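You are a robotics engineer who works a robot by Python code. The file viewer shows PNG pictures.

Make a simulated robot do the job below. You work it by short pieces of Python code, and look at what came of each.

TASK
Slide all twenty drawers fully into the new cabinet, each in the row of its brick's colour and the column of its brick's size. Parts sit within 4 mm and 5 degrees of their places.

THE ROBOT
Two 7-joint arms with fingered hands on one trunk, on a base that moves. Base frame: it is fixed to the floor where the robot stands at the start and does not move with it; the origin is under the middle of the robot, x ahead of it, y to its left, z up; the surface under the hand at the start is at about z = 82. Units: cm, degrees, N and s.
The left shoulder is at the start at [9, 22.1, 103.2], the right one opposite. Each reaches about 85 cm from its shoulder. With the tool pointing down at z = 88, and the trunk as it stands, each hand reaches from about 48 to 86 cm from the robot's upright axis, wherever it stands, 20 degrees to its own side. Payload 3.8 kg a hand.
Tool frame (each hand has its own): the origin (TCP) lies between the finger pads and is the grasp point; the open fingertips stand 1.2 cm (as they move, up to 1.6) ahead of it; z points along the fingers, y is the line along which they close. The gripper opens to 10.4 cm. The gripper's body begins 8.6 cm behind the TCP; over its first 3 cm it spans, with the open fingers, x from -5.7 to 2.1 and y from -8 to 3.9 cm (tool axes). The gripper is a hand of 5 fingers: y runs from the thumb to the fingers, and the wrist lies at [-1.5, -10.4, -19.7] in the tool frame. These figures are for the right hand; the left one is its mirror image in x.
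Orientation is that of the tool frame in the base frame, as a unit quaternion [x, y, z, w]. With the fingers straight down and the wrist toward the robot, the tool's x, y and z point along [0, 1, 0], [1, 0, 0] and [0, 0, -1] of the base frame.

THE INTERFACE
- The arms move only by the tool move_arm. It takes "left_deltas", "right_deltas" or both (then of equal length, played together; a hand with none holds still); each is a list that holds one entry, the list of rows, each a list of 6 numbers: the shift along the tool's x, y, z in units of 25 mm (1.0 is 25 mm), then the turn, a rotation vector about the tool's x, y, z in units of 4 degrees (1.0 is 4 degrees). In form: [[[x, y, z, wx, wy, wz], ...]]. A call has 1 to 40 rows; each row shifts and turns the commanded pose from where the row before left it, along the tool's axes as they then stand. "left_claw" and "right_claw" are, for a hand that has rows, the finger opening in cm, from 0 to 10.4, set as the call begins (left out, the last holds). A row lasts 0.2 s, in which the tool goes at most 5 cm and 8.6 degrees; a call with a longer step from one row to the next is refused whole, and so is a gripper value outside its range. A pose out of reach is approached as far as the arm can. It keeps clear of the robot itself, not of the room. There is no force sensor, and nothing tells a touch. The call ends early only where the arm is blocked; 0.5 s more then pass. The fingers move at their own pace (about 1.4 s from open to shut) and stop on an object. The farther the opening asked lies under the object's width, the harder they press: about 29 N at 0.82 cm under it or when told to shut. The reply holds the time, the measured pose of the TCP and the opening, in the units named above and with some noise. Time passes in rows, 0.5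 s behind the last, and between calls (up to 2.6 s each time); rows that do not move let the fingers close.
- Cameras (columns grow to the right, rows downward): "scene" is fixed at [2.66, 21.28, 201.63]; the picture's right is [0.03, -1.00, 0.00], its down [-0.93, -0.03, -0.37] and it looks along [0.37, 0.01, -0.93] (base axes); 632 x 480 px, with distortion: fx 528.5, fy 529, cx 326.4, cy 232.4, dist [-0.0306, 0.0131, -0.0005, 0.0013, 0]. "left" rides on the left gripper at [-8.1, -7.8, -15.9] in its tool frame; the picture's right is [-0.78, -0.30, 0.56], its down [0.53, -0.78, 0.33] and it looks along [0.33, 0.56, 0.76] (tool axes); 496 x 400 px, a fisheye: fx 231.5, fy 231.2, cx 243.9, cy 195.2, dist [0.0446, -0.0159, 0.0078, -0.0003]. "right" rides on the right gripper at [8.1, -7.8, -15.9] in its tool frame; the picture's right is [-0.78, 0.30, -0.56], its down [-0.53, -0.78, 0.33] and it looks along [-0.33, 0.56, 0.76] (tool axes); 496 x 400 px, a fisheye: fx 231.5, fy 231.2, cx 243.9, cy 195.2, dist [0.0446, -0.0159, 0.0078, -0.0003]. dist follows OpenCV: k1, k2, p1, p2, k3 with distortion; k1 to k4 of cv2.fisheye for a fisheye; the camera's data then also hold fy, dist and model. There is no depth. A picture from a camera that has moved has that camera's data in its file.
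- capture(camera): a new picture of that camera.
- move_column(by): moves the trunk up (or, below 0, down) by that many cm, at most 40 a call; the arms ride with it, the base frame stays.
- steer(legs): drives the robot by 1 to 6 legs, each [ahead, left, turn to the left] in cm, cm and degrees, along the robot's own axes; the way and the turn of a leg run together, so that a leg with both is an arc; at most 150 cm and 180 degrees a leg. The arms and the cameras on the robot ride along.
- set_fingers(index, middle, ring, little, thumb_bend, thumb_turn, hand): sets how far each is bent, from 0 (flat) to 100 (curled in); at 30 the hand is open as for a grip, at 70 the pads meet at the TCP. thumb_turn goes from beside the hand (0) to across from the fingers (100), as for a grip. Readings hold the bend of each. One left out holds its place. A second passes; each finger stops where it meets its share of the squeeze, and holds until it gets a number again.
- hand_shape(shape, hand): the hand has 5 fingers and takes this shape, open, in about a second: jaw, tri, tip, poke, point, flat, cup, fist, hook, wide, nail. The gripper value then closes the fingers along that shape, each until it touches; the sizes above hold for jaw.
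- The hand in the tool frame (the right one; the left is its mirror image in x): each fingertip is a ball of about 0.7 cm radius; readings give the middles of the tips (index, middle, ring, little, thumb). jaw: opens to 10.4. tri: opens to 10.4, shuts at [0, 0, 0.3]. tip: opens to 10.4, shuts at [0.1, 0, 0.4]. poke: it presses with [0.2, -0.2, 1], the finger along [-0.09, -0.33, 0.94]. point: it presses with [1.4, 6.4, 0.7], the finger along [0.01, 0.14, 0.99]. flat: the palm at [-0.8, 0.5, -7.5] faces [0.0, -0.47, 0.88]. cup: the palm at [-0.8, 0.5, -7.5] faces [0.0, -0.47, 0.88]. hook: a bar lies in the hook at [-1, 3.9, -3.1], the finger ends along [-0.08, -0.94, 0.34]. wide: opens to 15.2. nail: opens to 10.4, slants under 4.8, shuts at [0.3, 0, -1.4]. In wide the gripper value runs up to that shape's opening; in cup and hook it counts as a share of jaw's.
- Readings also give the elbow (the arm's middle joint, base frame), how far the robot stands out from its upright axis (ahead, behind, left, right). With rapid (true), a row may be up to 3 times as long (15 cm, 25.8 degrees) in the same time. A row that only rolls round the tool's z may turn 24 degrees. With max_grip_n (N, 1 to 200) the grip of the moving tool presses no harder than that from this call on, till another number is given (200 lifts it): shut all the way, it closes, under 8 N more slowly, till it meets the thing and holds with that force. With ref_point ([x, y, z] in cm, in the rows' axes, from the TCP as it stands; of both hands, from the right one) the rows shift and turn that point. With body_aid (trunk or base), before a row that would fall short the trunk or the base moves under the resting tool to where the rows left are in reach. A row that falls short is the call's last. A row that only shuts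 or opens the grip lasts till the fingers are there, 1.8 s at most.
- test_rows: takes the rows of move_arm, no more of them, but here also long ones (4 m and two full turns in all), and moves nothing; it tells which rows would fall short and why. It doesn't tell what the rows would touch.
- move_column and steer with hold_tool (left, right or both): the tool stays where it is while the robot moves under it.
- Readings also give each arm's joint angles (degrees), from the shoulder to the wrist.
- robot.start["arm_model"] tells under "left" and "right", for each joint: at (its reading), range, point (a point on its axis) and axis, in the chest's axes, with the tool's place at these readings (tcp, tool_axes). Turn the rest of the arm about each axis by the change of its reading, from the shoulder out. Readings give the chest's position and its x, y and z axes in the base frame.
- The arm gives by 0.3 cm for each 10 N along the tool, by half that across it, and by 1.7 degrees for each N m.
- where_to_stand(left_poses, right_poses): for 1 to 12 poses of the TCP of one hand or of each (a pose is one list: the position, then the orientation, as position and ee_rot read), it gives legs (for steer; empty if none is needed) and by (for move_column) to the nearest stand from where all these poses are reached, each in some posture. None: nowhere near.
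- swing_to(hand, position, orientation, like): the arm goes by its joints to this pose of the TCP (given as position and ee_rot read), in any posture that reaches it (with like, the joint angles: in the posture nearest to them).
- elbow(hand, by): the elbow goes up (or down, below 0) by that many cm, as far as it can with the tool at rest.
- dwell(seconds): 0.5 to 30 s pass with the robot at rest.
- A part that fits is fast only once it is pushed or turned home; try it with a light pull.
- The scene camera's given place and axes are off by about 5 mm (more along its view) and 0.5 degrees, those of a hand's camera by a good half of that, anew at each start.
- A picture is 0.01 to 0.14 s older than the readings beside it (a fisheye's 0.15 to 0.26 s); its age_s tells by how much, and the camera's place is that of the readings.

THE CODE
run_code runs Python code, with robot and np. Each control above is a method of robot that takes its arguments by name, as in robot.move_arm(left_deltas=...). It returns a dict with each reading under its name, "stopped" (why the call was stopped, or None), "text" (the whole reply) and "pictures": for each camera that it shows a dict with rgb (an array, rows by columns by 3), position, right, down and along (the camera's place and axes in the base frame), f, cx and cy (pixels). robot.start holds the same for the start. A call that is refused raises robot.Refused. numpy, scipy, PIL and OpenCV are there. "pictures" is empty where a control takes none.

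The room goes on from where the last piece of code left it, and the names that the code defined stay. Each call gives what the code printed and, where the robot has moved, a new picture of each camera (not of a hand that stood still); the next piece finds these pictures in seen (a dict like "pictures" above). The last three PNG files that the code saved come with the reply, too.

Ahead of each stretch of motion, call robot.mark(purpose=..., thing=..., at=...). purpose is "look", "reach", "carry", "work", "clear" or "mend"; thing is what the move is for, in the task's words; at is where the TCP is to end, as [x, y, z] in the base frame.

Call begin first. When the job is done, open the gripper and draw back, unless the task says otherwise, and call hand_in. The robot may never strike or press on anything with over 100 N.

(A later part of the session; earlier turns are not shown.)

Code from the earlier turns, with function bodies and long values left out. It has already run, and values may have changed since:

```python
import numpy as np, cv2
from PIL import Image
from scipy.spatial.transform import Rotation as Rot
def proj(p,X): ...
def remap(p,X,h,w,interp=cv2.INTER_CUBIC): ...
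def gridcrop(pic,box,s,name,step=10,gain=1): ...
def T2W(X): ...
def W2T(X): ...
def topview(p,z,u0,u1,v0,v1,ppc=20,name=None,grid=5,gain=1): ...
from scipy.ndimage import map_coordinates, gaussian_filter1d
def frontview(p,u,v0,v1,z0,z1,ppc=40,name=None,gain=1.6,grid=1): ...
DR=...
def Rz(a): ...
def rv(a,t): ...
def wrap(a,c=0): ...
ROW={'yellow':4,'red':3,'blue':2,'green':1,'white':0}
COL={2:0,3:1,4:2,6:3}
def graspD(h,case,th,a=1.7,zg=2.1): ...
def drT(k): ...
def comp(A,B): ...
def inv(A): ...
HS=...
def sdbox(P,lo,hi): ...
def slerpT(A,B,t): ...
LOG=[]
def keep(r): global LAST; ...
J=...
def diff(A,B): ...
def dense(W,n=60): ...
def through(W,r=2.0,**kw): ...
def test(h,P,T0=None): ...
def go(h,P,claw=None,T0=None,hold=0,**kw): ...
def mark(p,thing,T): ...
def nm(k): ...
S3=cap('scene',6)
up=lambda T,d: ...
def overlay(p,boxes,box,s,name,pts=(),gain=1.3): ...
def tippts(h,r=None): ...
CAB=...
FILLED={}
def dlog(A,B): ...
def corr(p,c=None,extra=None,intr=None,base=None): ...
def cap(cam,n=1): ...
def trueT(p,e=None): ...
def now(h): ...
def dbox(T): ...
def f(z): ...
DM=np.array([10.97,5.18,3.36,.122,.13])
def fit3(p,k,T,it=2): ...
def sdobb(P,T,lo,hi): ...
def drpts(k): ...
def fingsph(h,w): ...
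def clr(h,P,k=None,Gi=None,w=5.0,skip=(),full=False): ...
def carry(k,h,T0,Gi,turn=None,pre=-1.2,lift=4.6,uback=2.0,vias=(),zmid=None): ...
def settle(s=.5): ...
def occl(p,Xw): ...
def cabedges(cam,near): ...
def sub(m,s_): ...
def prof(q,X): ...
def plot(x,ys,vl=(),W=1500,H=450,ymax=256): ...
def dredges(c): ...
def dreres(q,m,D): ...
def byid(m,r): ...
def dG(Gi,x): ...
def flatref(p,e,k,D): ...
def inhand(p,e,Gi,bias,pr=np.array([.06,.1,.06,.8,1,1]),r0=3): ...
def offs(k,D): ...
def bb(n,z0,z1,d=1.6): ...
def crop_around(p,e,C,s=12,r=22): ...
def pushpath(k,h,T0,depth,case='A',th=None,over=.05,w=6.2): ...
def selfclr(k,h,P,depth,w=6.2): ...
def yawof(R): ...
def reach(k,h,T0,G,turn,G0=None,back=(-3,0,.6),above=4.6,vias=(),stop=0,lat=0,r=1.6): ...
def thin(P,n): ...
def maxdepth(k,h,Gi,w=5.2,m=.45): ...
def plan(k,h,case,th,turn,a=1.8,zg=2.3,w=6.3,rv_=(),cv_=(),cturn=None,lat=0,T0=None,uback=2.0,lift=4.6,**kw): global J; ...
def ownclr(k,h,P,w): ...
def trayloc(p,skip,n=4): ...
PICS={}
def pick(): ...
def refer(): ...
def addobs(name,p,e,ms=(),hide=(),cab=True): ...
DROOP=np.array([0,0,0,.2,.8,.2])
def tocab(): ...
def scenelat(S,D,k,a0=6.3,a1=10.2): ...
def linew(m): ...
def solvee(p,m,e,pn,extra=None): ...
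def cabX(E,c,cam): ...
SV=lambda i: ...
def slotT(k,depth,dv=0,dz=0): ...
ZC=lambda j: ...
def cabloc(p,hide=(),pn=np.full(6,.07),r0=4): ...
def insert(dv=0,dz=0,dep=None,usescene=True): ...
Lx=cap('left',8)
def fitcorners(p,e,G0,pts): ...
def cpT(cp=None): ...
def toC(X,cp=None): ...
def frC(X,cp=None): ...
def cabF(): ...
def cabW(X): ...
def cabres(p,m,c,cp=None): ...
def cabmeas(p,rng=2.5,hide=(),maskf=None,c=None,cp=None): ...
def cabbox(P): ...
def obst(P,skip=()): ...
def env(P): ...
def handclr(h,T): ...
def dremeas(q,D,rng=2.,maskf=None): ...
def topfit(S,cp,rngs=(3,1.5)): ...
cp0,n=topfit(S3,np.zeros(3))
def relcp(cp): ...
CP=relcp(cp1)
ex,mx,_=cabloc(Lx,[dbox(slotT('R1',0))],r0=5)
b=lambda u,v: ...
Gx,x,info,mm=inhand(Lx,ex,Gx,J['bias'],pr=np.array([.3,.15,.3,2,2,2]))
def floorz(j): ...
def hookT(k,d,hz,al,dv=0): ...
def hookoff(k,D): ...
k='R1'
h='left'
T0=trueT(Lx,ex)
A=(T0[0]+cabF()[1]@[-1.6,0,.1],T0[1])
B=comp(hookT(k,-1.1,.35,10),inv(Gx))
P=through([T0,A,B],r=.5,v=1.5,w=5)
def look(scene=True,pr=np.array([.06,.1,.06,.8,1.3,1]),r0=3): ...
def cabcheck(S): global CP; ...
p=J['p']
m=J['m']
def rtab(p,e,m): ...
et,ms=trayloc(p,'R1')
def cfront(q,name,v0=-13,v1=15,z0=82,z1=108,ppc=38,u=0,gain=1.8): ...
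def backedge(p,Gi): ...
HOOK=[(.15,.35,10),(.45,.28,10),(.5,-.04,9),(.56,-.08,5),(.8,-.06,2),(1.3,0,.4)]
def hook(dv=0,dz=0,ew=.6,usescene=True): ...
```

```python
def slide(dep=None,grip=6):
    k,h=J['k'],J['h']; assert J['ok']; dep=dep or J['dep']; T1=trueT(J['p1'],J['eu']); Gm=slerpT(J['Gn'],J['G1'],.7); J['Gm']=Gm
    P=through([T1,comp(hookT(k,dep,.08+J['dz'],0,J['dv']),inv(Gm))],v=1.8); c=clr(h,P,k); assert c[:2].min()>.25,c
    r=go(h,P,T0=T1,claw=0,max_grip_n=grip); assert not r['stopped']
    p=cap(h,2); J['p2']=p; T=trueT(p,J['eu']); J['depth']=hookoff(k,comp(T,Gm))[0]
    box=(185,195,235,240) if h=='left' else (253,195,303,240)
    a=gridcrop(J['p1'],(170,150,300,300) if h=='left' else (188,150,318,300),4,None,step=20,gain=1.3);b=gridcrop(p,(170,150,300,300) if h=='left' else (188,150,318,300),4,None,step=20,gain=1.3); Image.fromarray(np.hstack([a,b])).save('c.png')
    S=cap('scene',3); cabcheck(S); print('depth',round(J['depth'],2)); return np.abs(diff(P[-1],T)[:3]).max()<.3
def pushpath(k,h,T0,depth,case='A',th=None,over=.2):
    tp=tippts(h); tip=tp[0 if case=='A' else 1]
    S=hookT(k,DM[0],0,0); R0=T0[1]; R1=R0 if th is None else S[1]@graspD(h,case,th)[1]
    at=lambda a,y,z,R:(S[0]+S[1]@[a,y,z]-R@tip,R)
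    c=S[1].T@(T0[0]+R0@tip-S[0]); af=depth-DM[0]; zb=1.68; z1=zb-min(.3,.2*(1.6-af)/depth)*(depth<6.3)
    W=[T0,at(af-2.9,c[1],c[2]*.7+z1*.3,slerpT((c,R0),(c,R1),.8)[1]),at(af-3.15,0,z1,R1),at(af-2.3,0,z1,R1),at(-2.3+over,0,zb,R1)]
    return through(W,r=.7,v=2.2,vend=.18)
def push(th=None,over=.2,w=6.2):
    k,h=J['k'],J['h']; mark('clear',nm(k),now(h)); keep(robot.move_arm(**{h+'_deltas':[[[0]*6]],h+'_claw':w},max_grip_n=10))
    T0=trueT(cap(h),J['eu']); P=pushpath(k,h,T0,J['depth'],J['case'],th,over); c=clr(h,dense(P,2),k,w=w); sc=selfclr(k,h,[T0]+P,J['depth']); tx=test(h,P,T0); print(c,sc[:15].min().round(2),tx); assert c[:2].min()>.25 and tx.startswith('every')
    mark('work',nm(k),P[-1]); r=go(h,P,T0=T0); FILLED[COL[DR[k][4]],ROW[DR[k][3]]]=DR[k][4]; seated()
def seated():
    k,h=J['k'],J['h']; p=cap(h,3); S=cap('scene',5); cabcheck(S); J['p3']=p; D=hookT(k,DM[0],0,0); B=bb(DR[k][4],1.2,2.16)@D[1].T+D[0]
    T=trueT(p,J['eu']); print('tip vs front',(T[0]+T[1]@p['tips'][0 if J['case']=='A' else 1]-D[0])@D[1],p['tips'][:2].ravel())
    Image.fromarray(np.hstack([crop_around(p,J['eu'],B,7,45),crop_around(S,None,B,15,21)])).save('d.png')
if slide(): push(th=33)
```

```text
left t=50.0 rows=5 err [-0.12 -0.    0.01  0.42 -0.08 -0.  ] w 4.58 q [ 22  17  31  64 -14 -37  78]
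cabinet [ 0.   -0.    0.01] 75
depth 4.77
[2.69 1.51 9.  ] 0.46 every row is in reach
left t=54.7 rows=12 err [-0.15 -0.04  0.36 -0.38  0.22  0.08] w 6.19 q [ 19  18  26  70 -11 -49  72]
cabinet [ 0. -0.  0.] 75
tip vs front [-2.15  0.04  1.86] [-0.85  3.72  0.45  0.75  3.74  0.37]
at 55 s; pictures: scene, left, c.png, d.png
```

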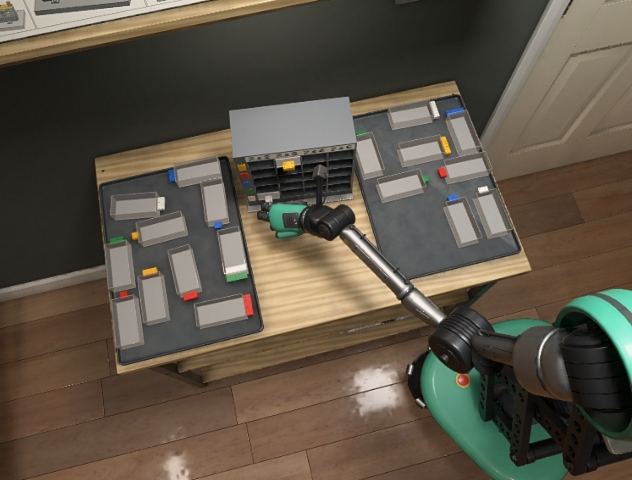

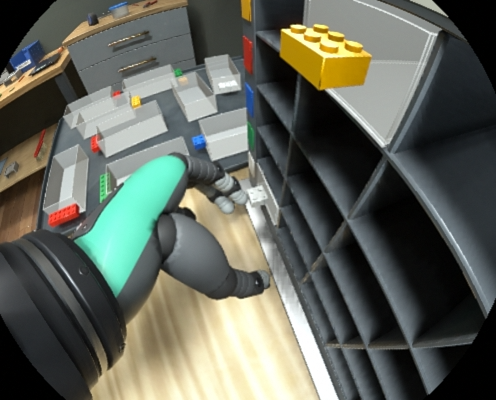

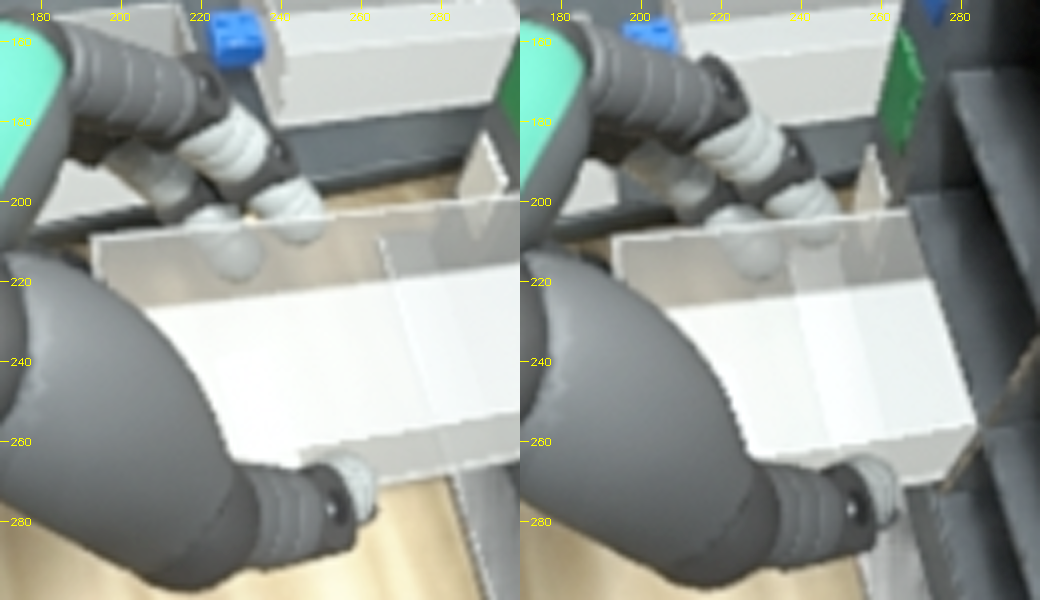

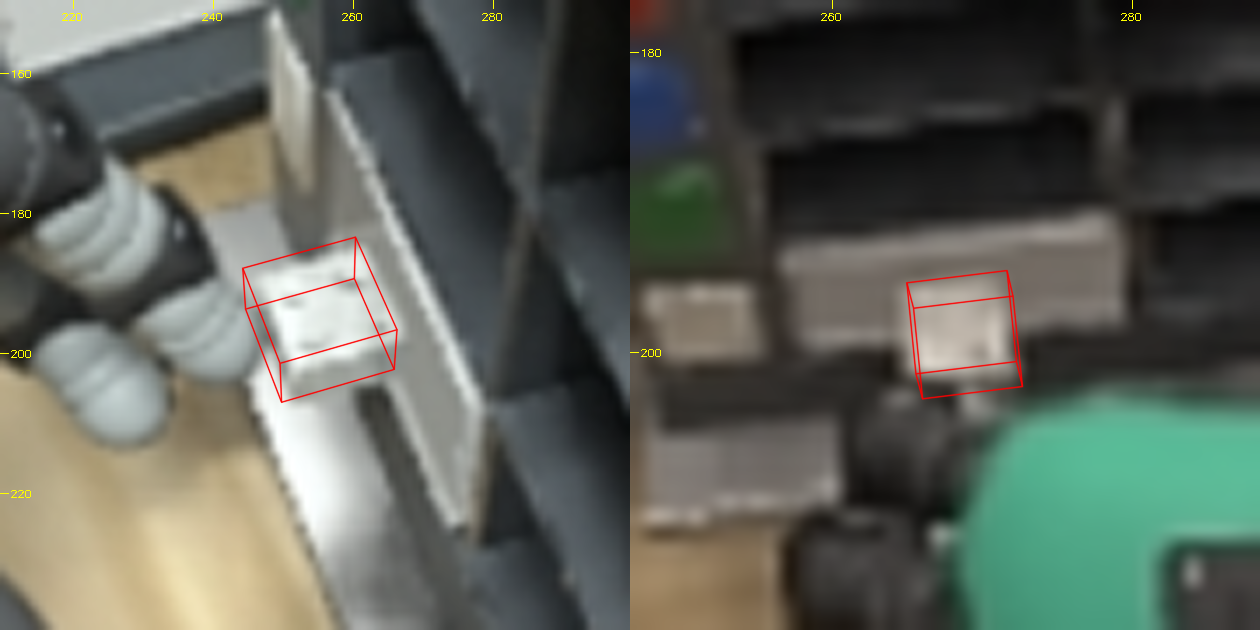

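```python
def carry(k,h,T0,Gi,turn=None,pre=-1.0,lift=4.6,uback=2.0,vias=(),al=10):
    T1=comp(hookT(k,pre,.35,al),inv(Gi)); A=(T0[0]+[0,0,lift],T0[1]); B=(T1[0]+cabF()[1]@[-uback,0,.3],T1[1])
    a0=yawof(comp(T0,Gi)[1])
    if turn is not None: a0=wrap(a0,turn)
    a0-=yawof(cabF()[1])
    pts=np.array([A[0],*vias,B[0]]); s_=np.r_[0,np.cumsum(np.linalg.norm(np.diff(pts,axis=0),axis=1))]; s_/=s_[-1]
    R1=Rz(a0)@T1[1]; W=[T0,A]
    for t in np.linspace(0,1,17)[1:]:
        p=np.array([np.interp(t,s_,pts[:,a]) for a in range(3)]); W.append((p,Rz(-a0*t)@slerpT((p,T0[1]),(p,R1),t)[1]))
    return through(W+[T1],r=1.5,vend=.24)
def maxdepth(k,h,Gi,w=5.2,m=.45):
    return max(d for d in np.arange(1.5,6.01,.1) if clr(h,[comp(slotT(k,d),inv(Gi))],k,w=w)[:2].min()>m and clr(h,[comp(slotT(k,d),inv(Gi))],k,w=w+1)[:2].min()>m-.05)
def plan(k,h,case,th,turn,a=1.8,zg=2.3,w=6.3,rv_=(),cv_=(),cturn=None,lat=0,T0=None,uback=2.0,lift=4.6,**kw):
    global J
    G=graspD(h,case,th,a,zg); T0=T0 or now(h); P=reach(k,h,T0,G,turn,vias=rv_,lat=lat,**kw); Gi=inv(G); cturn=DR[k][2] if cturn is None else cturn
    C=carry(k,h,comp(drT(k),G),Gi,cturn,vias=cv_,uback=uback,lift=lift); dep=maxdepth(k,h,Gi); I=comp(slotT(k,dep),G)
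    dv=3.7*np.sign(-I[1][1,1]); fin=comp(slotT(k,DM[0]-4.9-a+1.8,dv=dv),G); bk=comp(slotT(k,dep-5.7-a+1.8,dv=dv),G)
    J=dict(k=k,h=h,case=case,th=th,G=G,P=P,T0=T0,w=w,cturn=cturn,cv=cv_,dep=dep,uback=uback,lift=lift,C=C)
    print(k,nm(k),'rows',len(P),len(C),'depth',round(dep,1),'| reach clr',clr(h,dense(P[1:],2),k,w=w),'own',round(ownclr(k,h,P,w),2),'carry clr',clr(h,dense(C,2)[2:],k,Gi),'end',clr(h,[P[-1]],k,w=w),'push',clr(h,[fin],k,w=w))
    print(test(h,thin(P,18)+thin(C,18)+[I,bk,fin],T0))
plan('R10','left','A',28,-175,cturn=-180,zg=2.4,w=6.2,cv_=[(-15,-25,92)],rv_=[(-13,-15,92)])
plan('R9','left','A',25,-175,cturn=-180,zg=2.4,w=6.2,cv_=[(-15,-20,94)],rv_=[(-13,-15,92)])
plan('R8','left','A',25,-85,a=3.3,zg=2.4,w=6.2,cv_=[(-11,-20,95)],rv_=[(-10,-15,92)])
```

```text
R10 white 2x3 drawer rows 28 27 depth 6.0 | reach clr [0.4  0.01 9.  ] own 0.48 carry clr [3.82 2.56 1.02] end [0.4  0.01 9.  ] push [1.1  1.54 9.  ]
every row is in reach
R9 blue 2x3 drawer rows 28 27 depth 6.0 | reach clr [ 0.98 -0.17  9.  ] own 0.48 carry clr [2.83 2.47 1.02] end [ 0.98 -0.17  9.  ] push [2.17 1.54 9.  ]
every row is in reach
R8 red 2x3 drawer rows 17 16 depth 5.6 | reach clr [ 1.59 -0.43  9.  ] own 0.48 carry clr [4.89 2.24 1.02] end [ 1.59 -0.43  9.  ] push [1.76 0.84 9.  ]
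every row is in reach
at 55 s; pictures: scene
```

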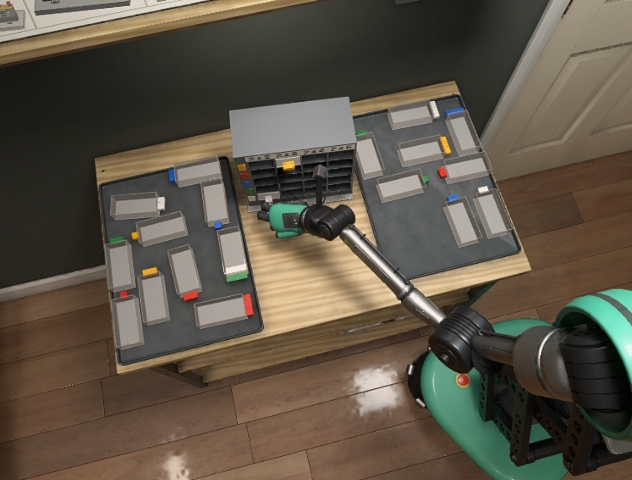

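```python
p=J['p3'] if 'p3' in J else cap('left',4); q=corr(p); T=q['toolW']; print(p['tips'])
box=(180,140,290,310); s=6; im=gridcrop(p,box,s,None,step=20,gain=1.5)
S=fingsph('left',6.2)
for x_ in S:
    X=T[0]+T[1]@x_[:3]; uv=(proj(q,X)[0]-box[:2]+.5)*s-.5; cv2.circle(im,tuple(np.round(uv).astype(int)),int(x_[3]/np.linalg.norm(X-q['position'])*q['f']*s),(255,0,0),1,cv2.LINE_AA)
for x_ in HS[5:]*[-1,1,1,1]:
    X=T[0]+T[1]@x_[:3]; uv=(proj(q,X)[0]-box[:2]+.5)*s-.5; cv2.circle(im,tuple(np.round(uv).astype(int)),int(x_[3]/np.linalg.norm(X-q['position'])*q['f']*s),(0,255,255),1,cv2.LINE_AA)
Image.fromarray(im).save('a.png')
pk_=[v for k_,v in PICS.items() if k_[0]=='R1' and k_[1]=='pre'][-1]; Sk=cap('scene',4)
T=trueT(p); im=gridcrop(Sk,(245,190,335,250),11,None,gain=1.8); qs=corr(Sk)
for x_ in np.vstack([S,HS*[-1,1,1,1]]):
    X=T2W(T[0]+T[1]@x_[:3]); uv=(proj(qs,X)[0]-[245,190]+.5)*11-.5; cv2.circle(im,tuple(np.round(uv).astype(int)),int(x_[3]/np.linalg.norm(X-qs['position'])*528*11),(255,0,0),1,cv2.LINE_AA)
Image.fromarray(im).save('b.png')
```

```text
[[-0.85  3.72  0.45]
 [ 0.75  3.74  0.37]
 [ 2.57 -0.69 -5.54]
 [ 3.66 -0.86 -6.2 ]
 [-0.03 -3.94  0.3 ]]
at 55 s; pictures: a.png, b.png
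```

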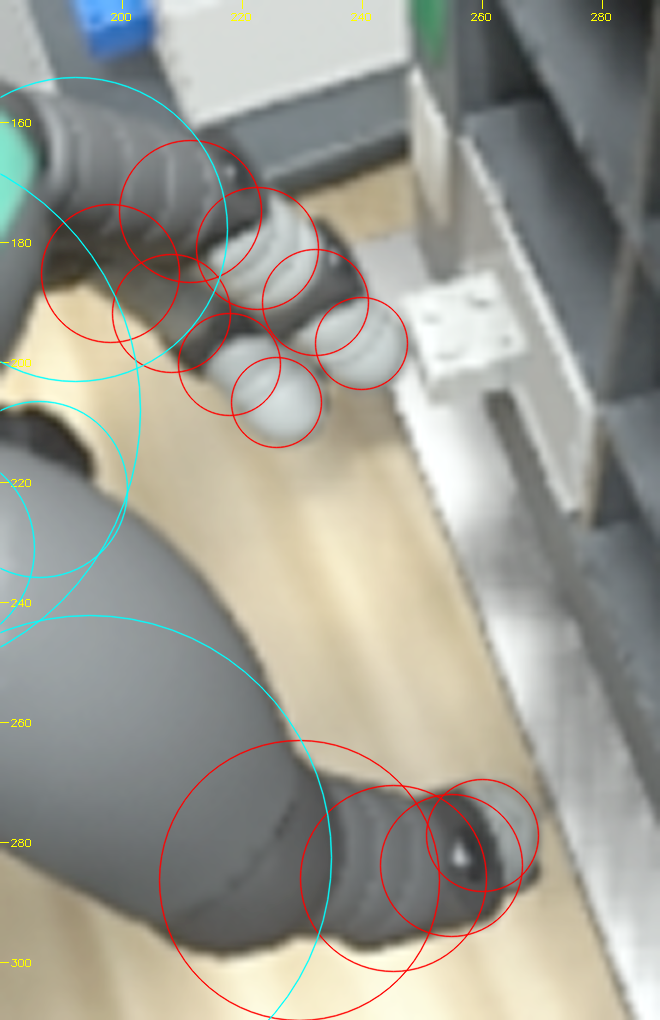

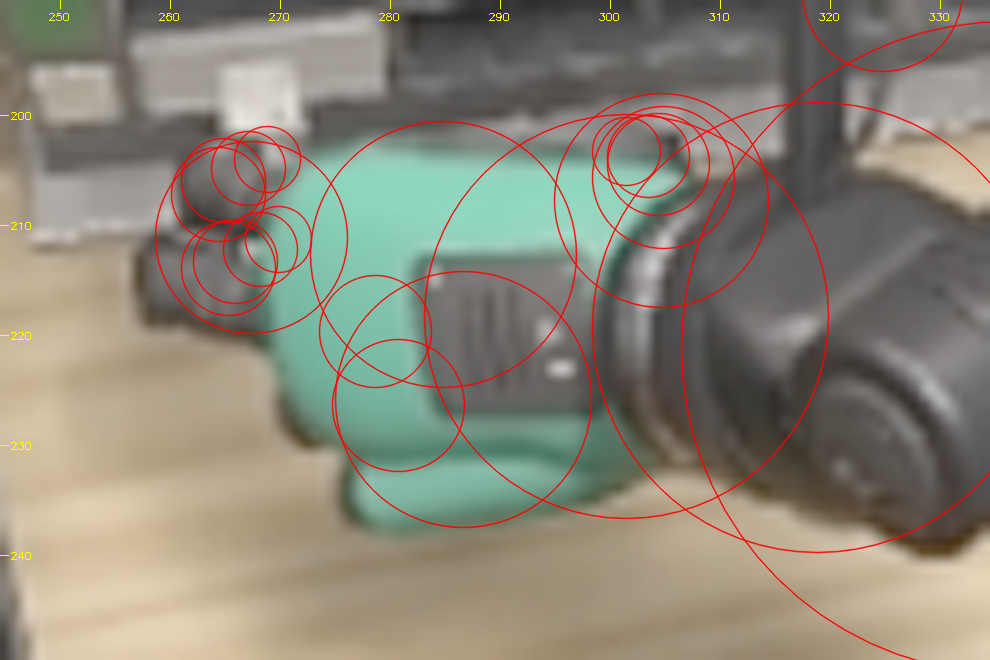

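```python
def fingsph(h,w):
    y=w/2+.65; S=[]
    for x_,b in ((.85,0),(-.85,.35)): S+=[[x_,y,.38,.72],[x_,y+.55+b*.4,-.75,.82],[x_,y*.85+1.8+b,-1.9,.88],[x_*.9,y*.6+2.9+b,-3.3,1.0]]
    S+=[[0,-y-.18,.28,.72],[0,-y-.4,-.7,.85],[0,-y*.8-1.3,-2.1,1.0],[0,-y*.5-2.45,-4,1.3]]
    S=np.array(S); S[:,0]*=1 if h=='right' else -1; return S
def tocab():
    k,h=J['k'],J['h']; T0=trueT(J['ref'],J['eref']); Gp=dG(J['Gi'],DROOP*J.get('droop',1)); P=carry(k,h,T0,Gp,J['cturn'],vias=J['cv'],uback=J['uback'],lift=J['lift'])
    c=clr(h,dense(P,2)[2:],k,Gp); tx=test(h,P,T0); print(c,tx); assert c.min()>.4 and tx.startswith('every')
    mark('carry',nm(k),comp(slotT(k,J['dep']),inv(Gp))); r=go(h,P,T0=T0); assert not r['stopped']; settle(); J['Gn']=Gp; look(r0=4)
DROOP=np.array([0,0,0,.1,1.25,.4])
def goodgrip():
    d=dlog(inv(J['G']),J['Gi']); return 4.3<LAST[J['h']+'_width']<5.1 and np.abs(d[:3]).max()<.8 and np.abs(d[3:]).max()<3
plan('R10','left','A',26,-175,cturn=-180,zg=2.4,w=6.2,lat=.15,cv_=[(-15,-25,92)],rv_=[(-13,-15,92)])
pick()
if goodgrip(): tocab()
```

```text
R10 white 2x3 drawer rows 28 27 depth 6.0 | reach clr [0.58 0.41 9.  ] own 0.46 carry clr [4.03 2.6  1.02] end [0.58 0.41 9.  ] push [0.45 1.48 9.  ]
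every row is in reach
left t=60.8 rows=28 err [ 0.01  0.04  0.16 -0.87 -0.57 -0.39] w 6.2 q [ 46  11 -35  42  75 -93 -70]
tips [ 2.81  3.96  2.64  1.35  3.83  2.07  1.92 -3.82  2.24]
width 5.2 [[-0.83, 3.11, 0.31], [0.73, 3.47, 0.4]] [0.03, -3.47, 0.28]
e [-0.03  0.02  0.01 -0.02  0.05  0.02] 1 moved [-0.03  0.18  0.    0.   -0.   -1.97] vs plan [ 0.02 -0.21 -0.1  -1.18 -0.67 -1.58] {0: 0.03, 1: 0.95, 7: 1.02, 8: -0.03, 10: 0.15, 11: 0.68, 12: 0.3}
at 62 s; pictures: scene, left, a.png
```

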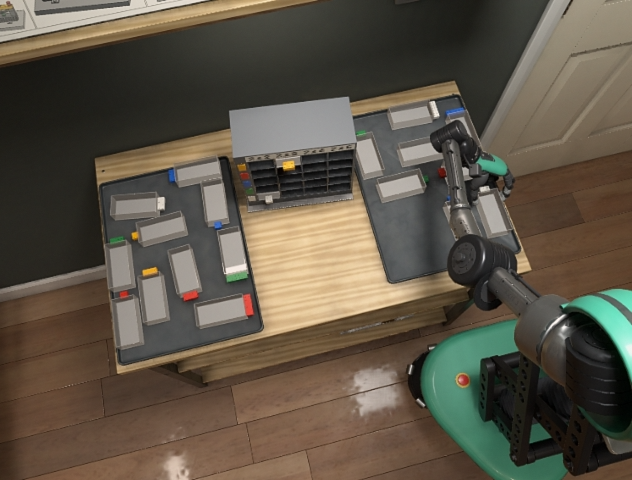

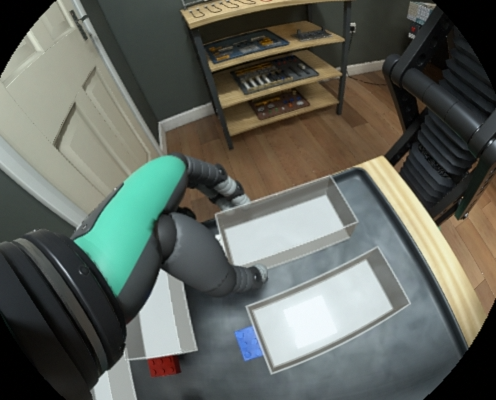

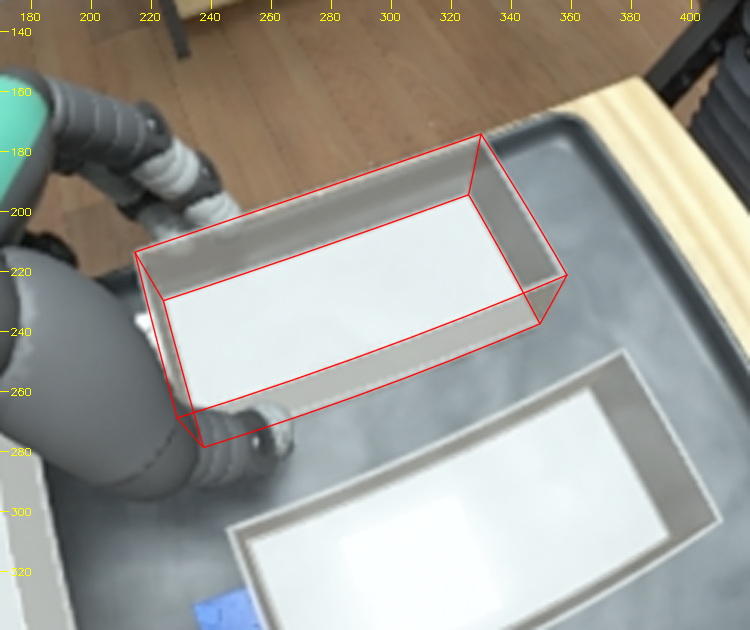

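```python
print(LOG[-2]['time_s'],LOG[-1]['time_s'],LAST['left_bend']); settle(); print(LAST['left_width'],LAST['left_bend'],LAST['left_fingertips'])
p=cap('left',5); a=gridcrop(J['ref'],(195,160,285,295),6,None,step=20,gain=1.5); b=gridcrop(p,(195,160,285,295),6,None,step=20,gain=1.5); Image.fromarray(np.hstack([a,b])).save('b.png')
J['ref']=p; refer()
```

```text
60.8 61.8 [51.0, 49.0, 95.0, 96.0, 49.0, 100.0]
5.25 [51.0, 49.0, 95.0, 96.0, 49.0, 100.0] [[-0.83, 3.11, 0.31], [0.79, 3.42, 0.33], [2.57, -0.69, -5.54], [3.66, -0.86, -6.2], [0.03, -3.47, 0.28]]
e [-0.05  0.03  0.   -0.02  0.03  0.03] 1 moved [-0.06  0.18  0.    0.    0.   -1.91] vs plan [-0.01 -0.21 -0.08 -1.15 -0.66 -1.52] {0: 0.06, 1: 0.86, 7: 0.88, 8: -0.05, 10: 0.04, 11: 0.7, 12: 0.2, 13: 1.13}
at 62 s; pictures: scene, b.png, a.png
```

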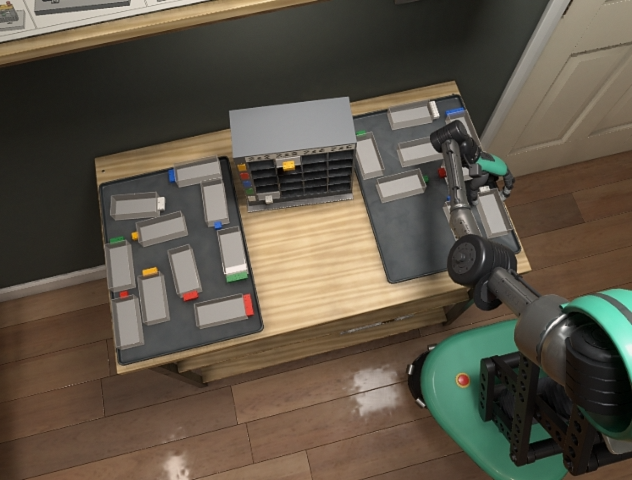

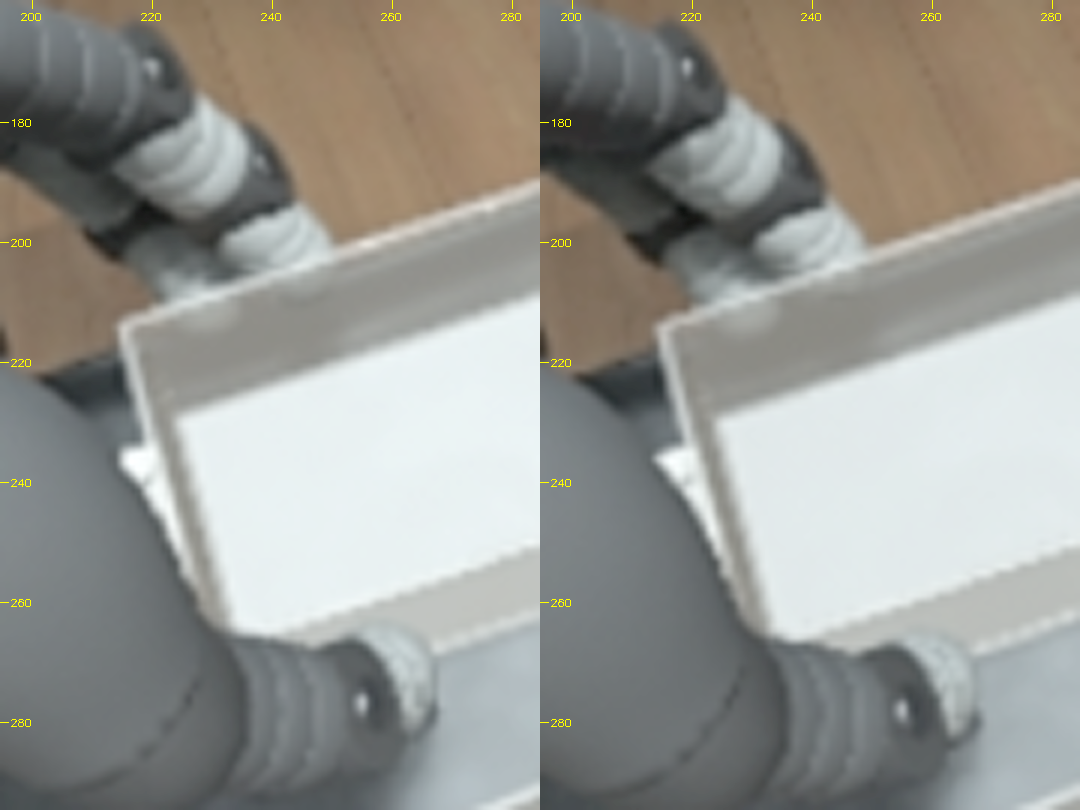

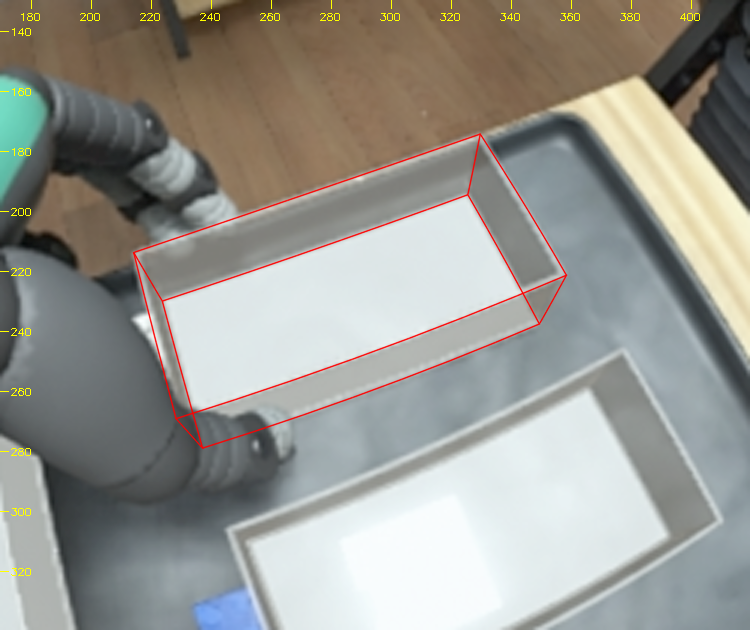

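```python
h='left';T0=now(h); mark('mend',nm('R10'),up(T0,.35)); r_=go(h,[up(T0,.3)],T0=T0,claw=0,max_grip_n=10); settle(); print(LAST['left_width'],LAST['left_bend'],LAST['left_fingertips'])
p=cap('left',5); e,ms=trayloc(p,'R10'); Gn,x,info,mm=inhand(p,e,J['Gi'],J['bias'],np.array([.1,.2,.2,1.5,2,2]),4); print(x,info); D=comp(trueT(p,e),Gn); print(dlog(drT('R10'),D))
T=trueT(p,e); print('tips',((p['tips'][[0,1,4]]@T[1].T+T[0]-D[0])@D[1]).ravel()); overlay(p,[dbox(comp(trueT(p),Gn))],(170,130,420,340),3,'a.png')
```

```text
left t=63.1 rows=1 err [ 0.15  0.28 -0.43  0.77  0.22  0.01] w 4.63 q [ 46  12 -35  43  74 -93 -70]
4.63 [52.0, 52.0, 100.0, 100.0, 52.0, 100.0] [[-0.91, 3.03, 0.4], [0.81, 3.12, 0.44], [2.47, -0.74, -6.51], [3.62, -0.69, -6.86], [0.09, -3.25, 0.25]]
[-0.03  0.09  0.15  0.75  0.24 -1.32] {0: (13, 0.01), 1: (17, -0.01), 7: (14, 0.02), 8: (13, -0.0), 10: (11, 0.01), 11: (8, -0.01), 12: (2, 0.06), 13: (2, -0.09)}
[-0.09 -0.08  0.02 -0.05 -0.08 -3.07]
tips [ 2.69  3.09  2.43  1.15  3.11  1.65  2.03 -3.23  2.09]
at 64 s; pictures: scene, left, a.png
```

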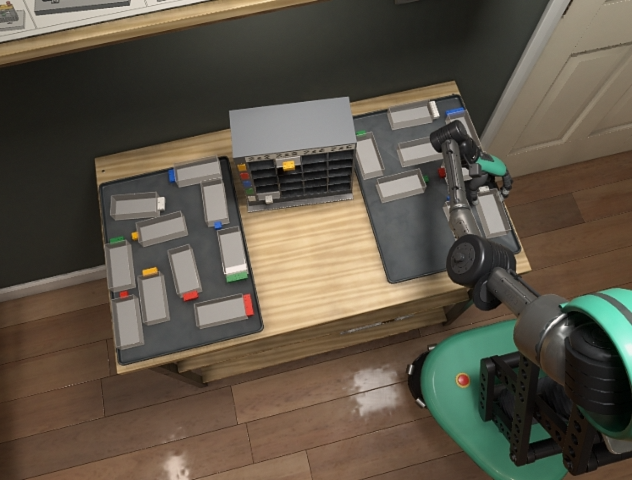

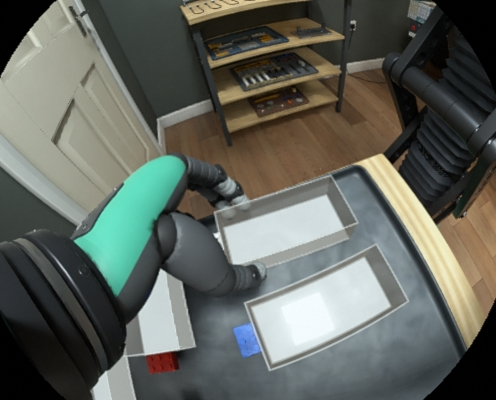

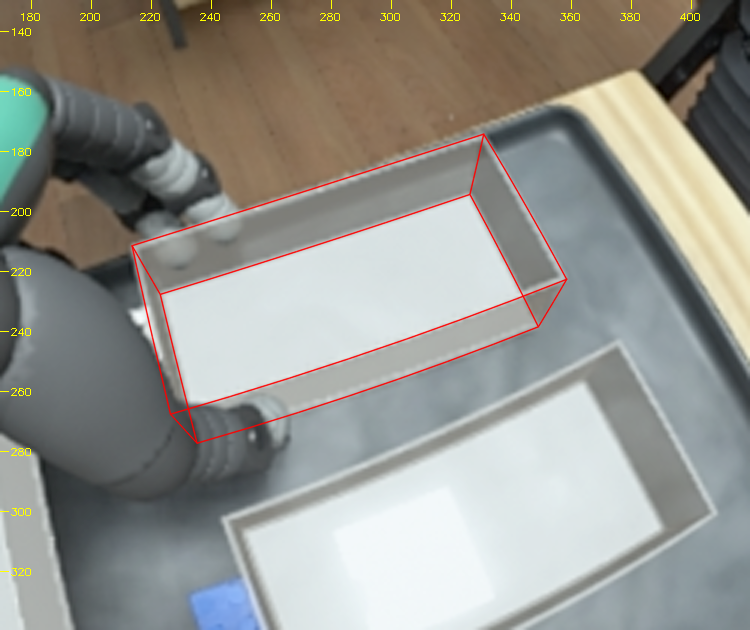

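```python
J['ref']=p; refer()
a=topview(corr(S3),83.6,-29,26,-50,-12,16,grid=2);b=topview(corr(S3),83.6,-29,26,13,51,16,grid=2); Image.fromarray(np.hstack([b,a])).save('c.png')
tocab()
```

```text
e [-0.04  0.05  0.15  0.12 -0.03  0.05] 1 moved [-0.07 -0.07  0.    0.   -0.   -2.96] vs plan [-0.03 -0.19  0.03 -0.33 -0.36 -2.74] {0: 0.02, 1: 0.87, 7: 0.89, 8: -0.0, 10: 0.12, 11: 0.66, 12: 0.46}
[3.93 2.58 1.02] every row is in reach
left t=69.6 rows=28 err [ 0.1   0.1   0.53  0.51  0.3  -0.11] w 4.71 q [  2  14  30  89  -8 -49  76]
cabinet [ 0. -0.  0.] 75
e [-0.01 -0.01 -0.1  -0.06  0.01  0.04] n 134 rms 0.42 slip [-0.02 -0.02 -0.01 -0.11  0.56  0.67] {0: (12, -0.08), 1: (16, -0.05), 7: (12, 0.06), 8: (13, -0.11), 10: (11, 0.01), 11: (8, -0.02), 12: (2, -0.07)}
vision [-1.02  0.22  0.72  0.36  9.05  0.37] kinem [-0.96  0.2   0.77  0.34  9.1   0.46] scene [0.02, 0.08, 24.0]
at 70 s; pictures: scene, left, c.png, a.png
```

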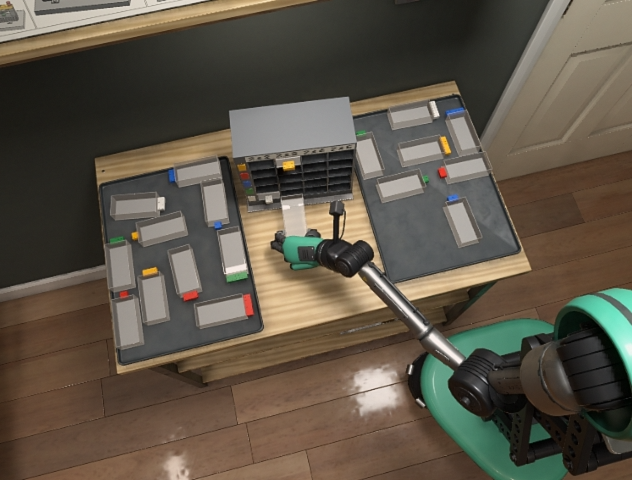

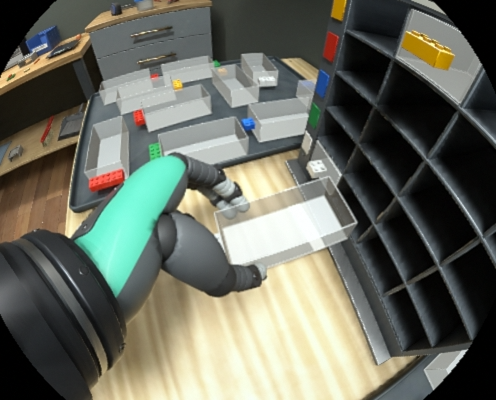

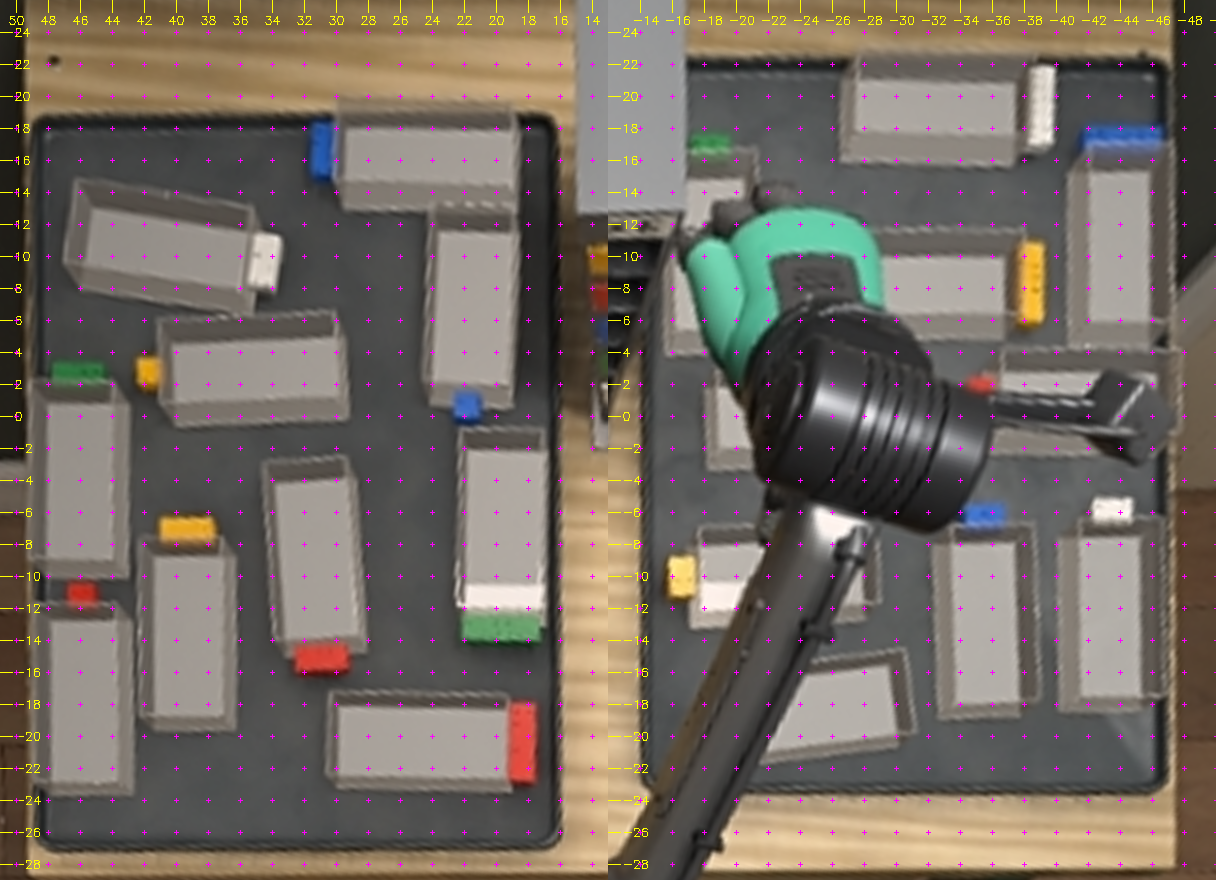

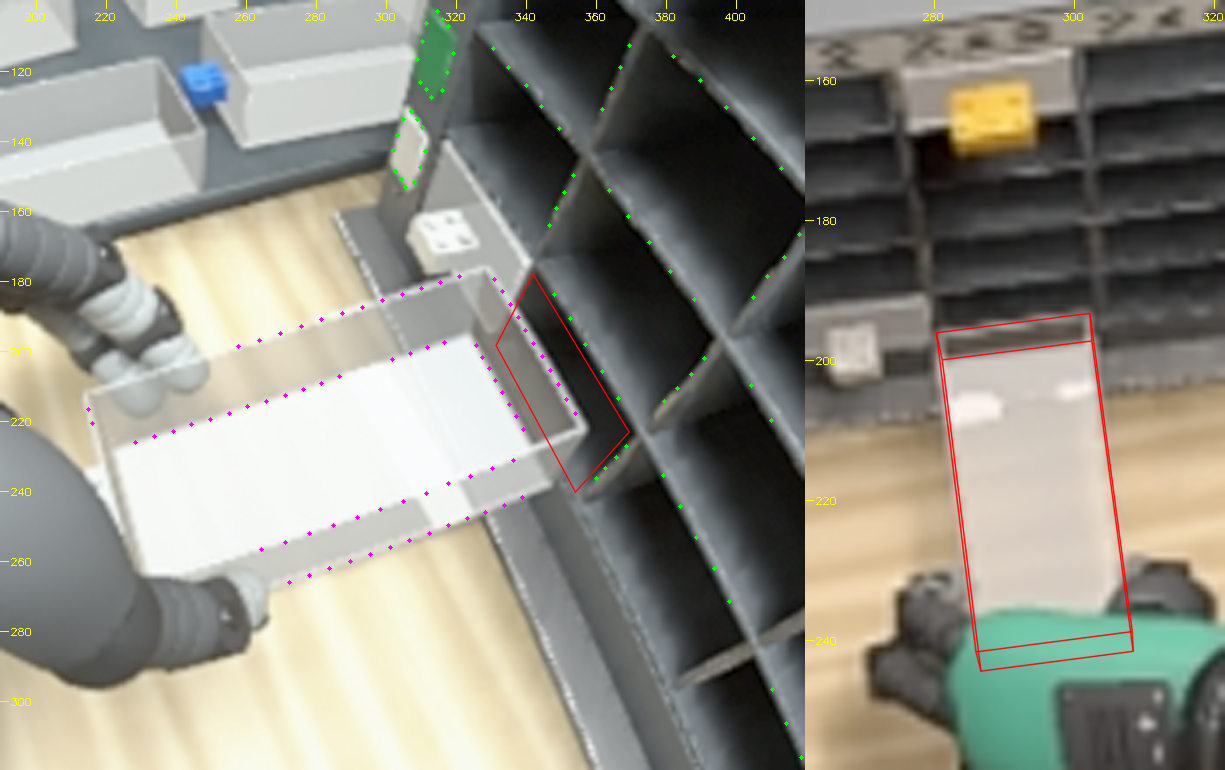

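```python
TRAYS=[(-27.2,18.9,16.1,49.1),(-23.6,22.4,-47.2,-14.1)]
_obst=obst
def rims(P):
    c=[]
    for u0,u1,v0,v1 in TRAYS:
        for lo,hi in (((u0,v0),(u0+.8,v1)),((u1-.8,v0),(u1,v1)),((u0,v0),(u1,v0+.8)),((u0,v1-.8),(u1,v1))): c.append(sdbox(P,[*lo,80],[*hi,83.75]))
    return np.minimum.reduce(c)
def obst(P,skip=()): return np.minimum(_obst(P,skip),rims(P))
if hook() and slide(): push(th=34)
```

```text
dv -0.01 [3.77 2.39 9.  ]
left t=72.1 rows=7 err [-0.12 -0.1   0.03 -0.03 -0.21  0.11] w 4.64 q [  9  17  25  84 -12 -59  75]
far edge (0.07, 57.0) (0.19, 52.9) slip [ 0.01 -0.01  0.01 -0.1  -1.12  0.08] {0: (11, -0.04), 1: (15, -0.03), 7: (11, 0.03), 8: (12, -0.14), 11: (8, -0.01), 12: (2, 0.0)}
at entry [ 1.22 -0.09  0.22 -0.1   1.7   0.14]
left t=73.4 rows=5 err [ 0.04  0.05  0.04 -0.04  0.2   0.25] w 4.76 q [ 20  18  21  72 -16 -58  76]
cabinet [ 0. -0. -0.] 75
depth 5.99
[1.32 1.08 9.  ] 0.47 every row is in reach
left t=77.6 rows=11 err [-0.24 -0.18 -0.1  -0.3   0.13 -0.13] w 6.18 q [ 13  12  23  80 -16 -51  78]
cabinet [ 0.   -0.    0.01] 75
tip vs front [-2.38 -0.09  1.59] [-0.83  3.79  0.37  0.74  3.85  0.28]
at 78 s; pictures: scene, left, b.png, c.png, d.png
```

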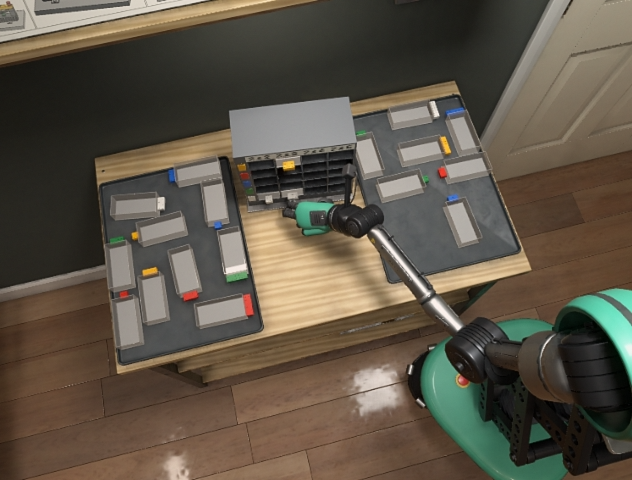

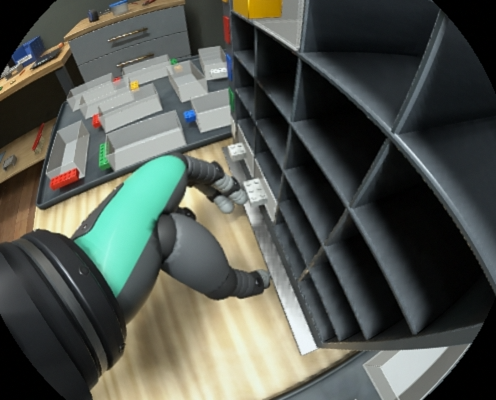

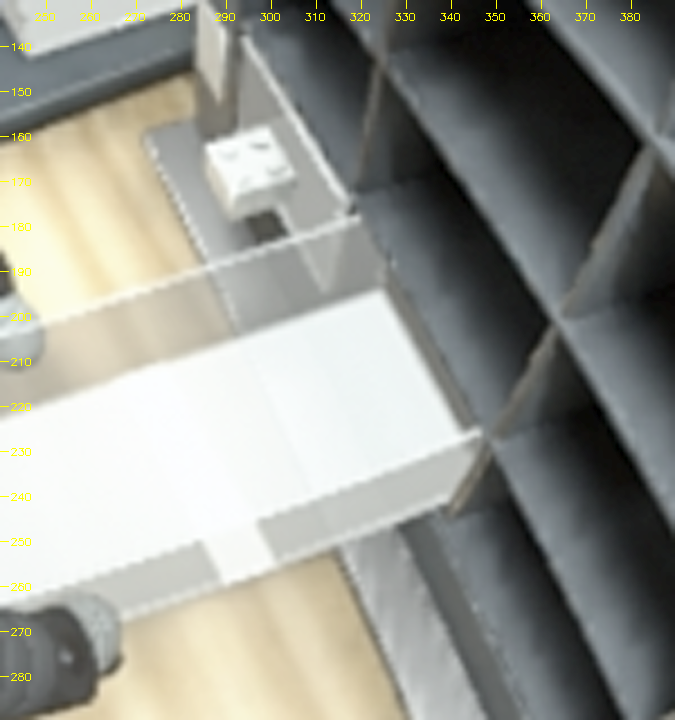

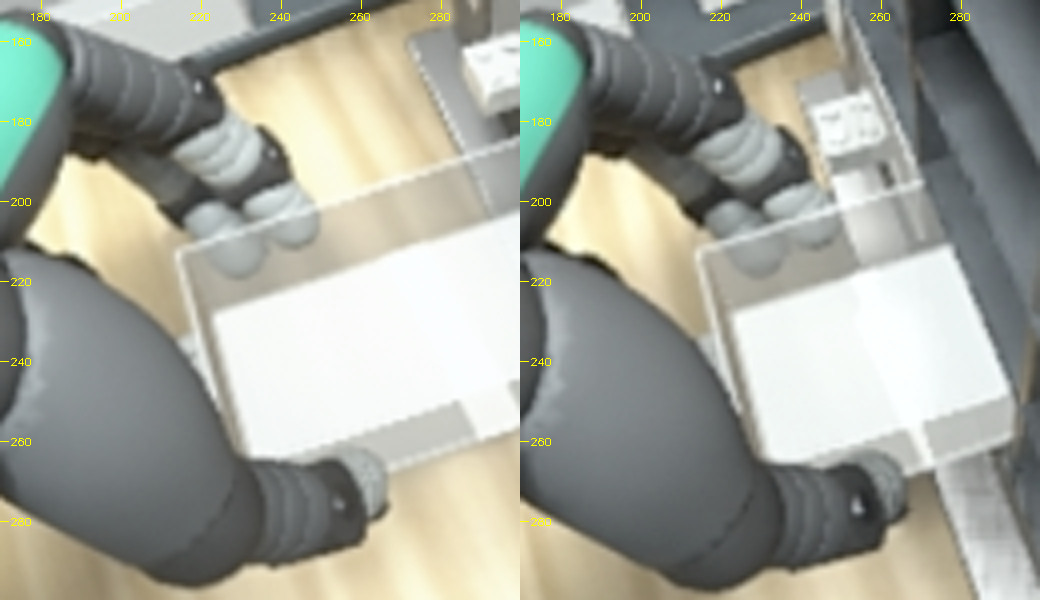

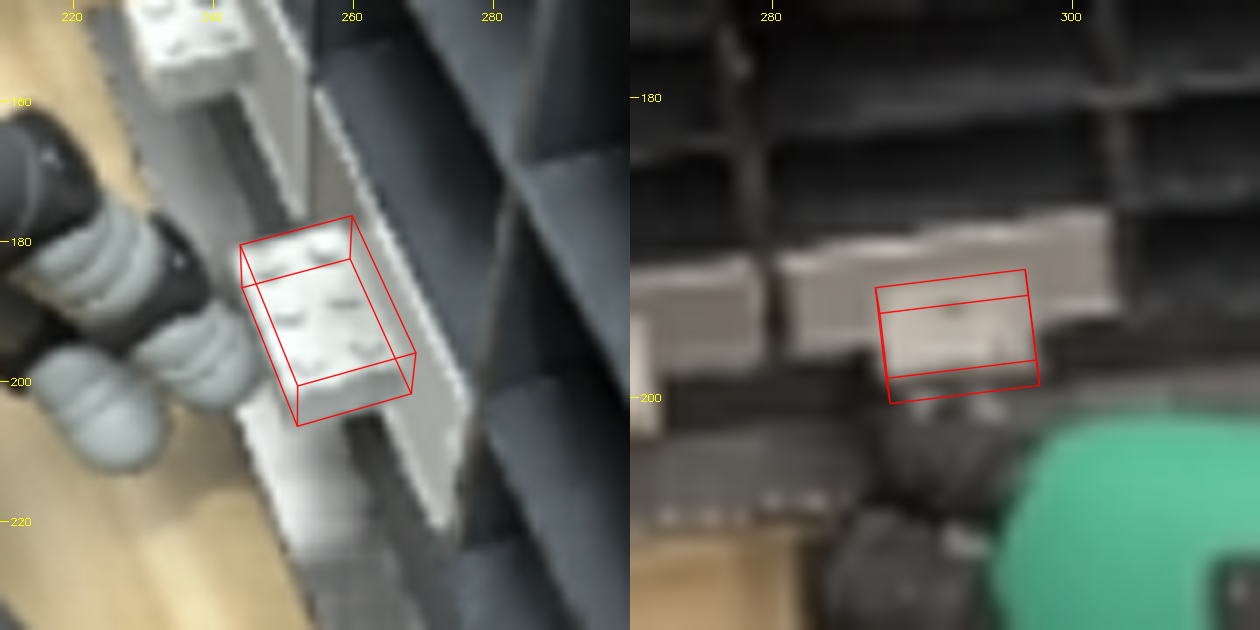

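```python
def topup(d):
    h=J['h'];T0=now(h); go(h,[(T0[0]+cabF()[1]@[d,0,0],T0[1])],T0=T0); seated()
topup(.33)
```

```text
left t=78.2 rows=1 err [-0.04  0.09 -0.12 -0.01  0.12  0.27] w 6.21 q [ 13  12  23  79 -16 -52  79]
cabinet [ 0. -0.  0.] 75
tip vs front [-2.12 -0.    1.47] [-0.83  3.79  0.37  0.74  3.85  0.28]
at 78 s; pictures: scene, d.png
```

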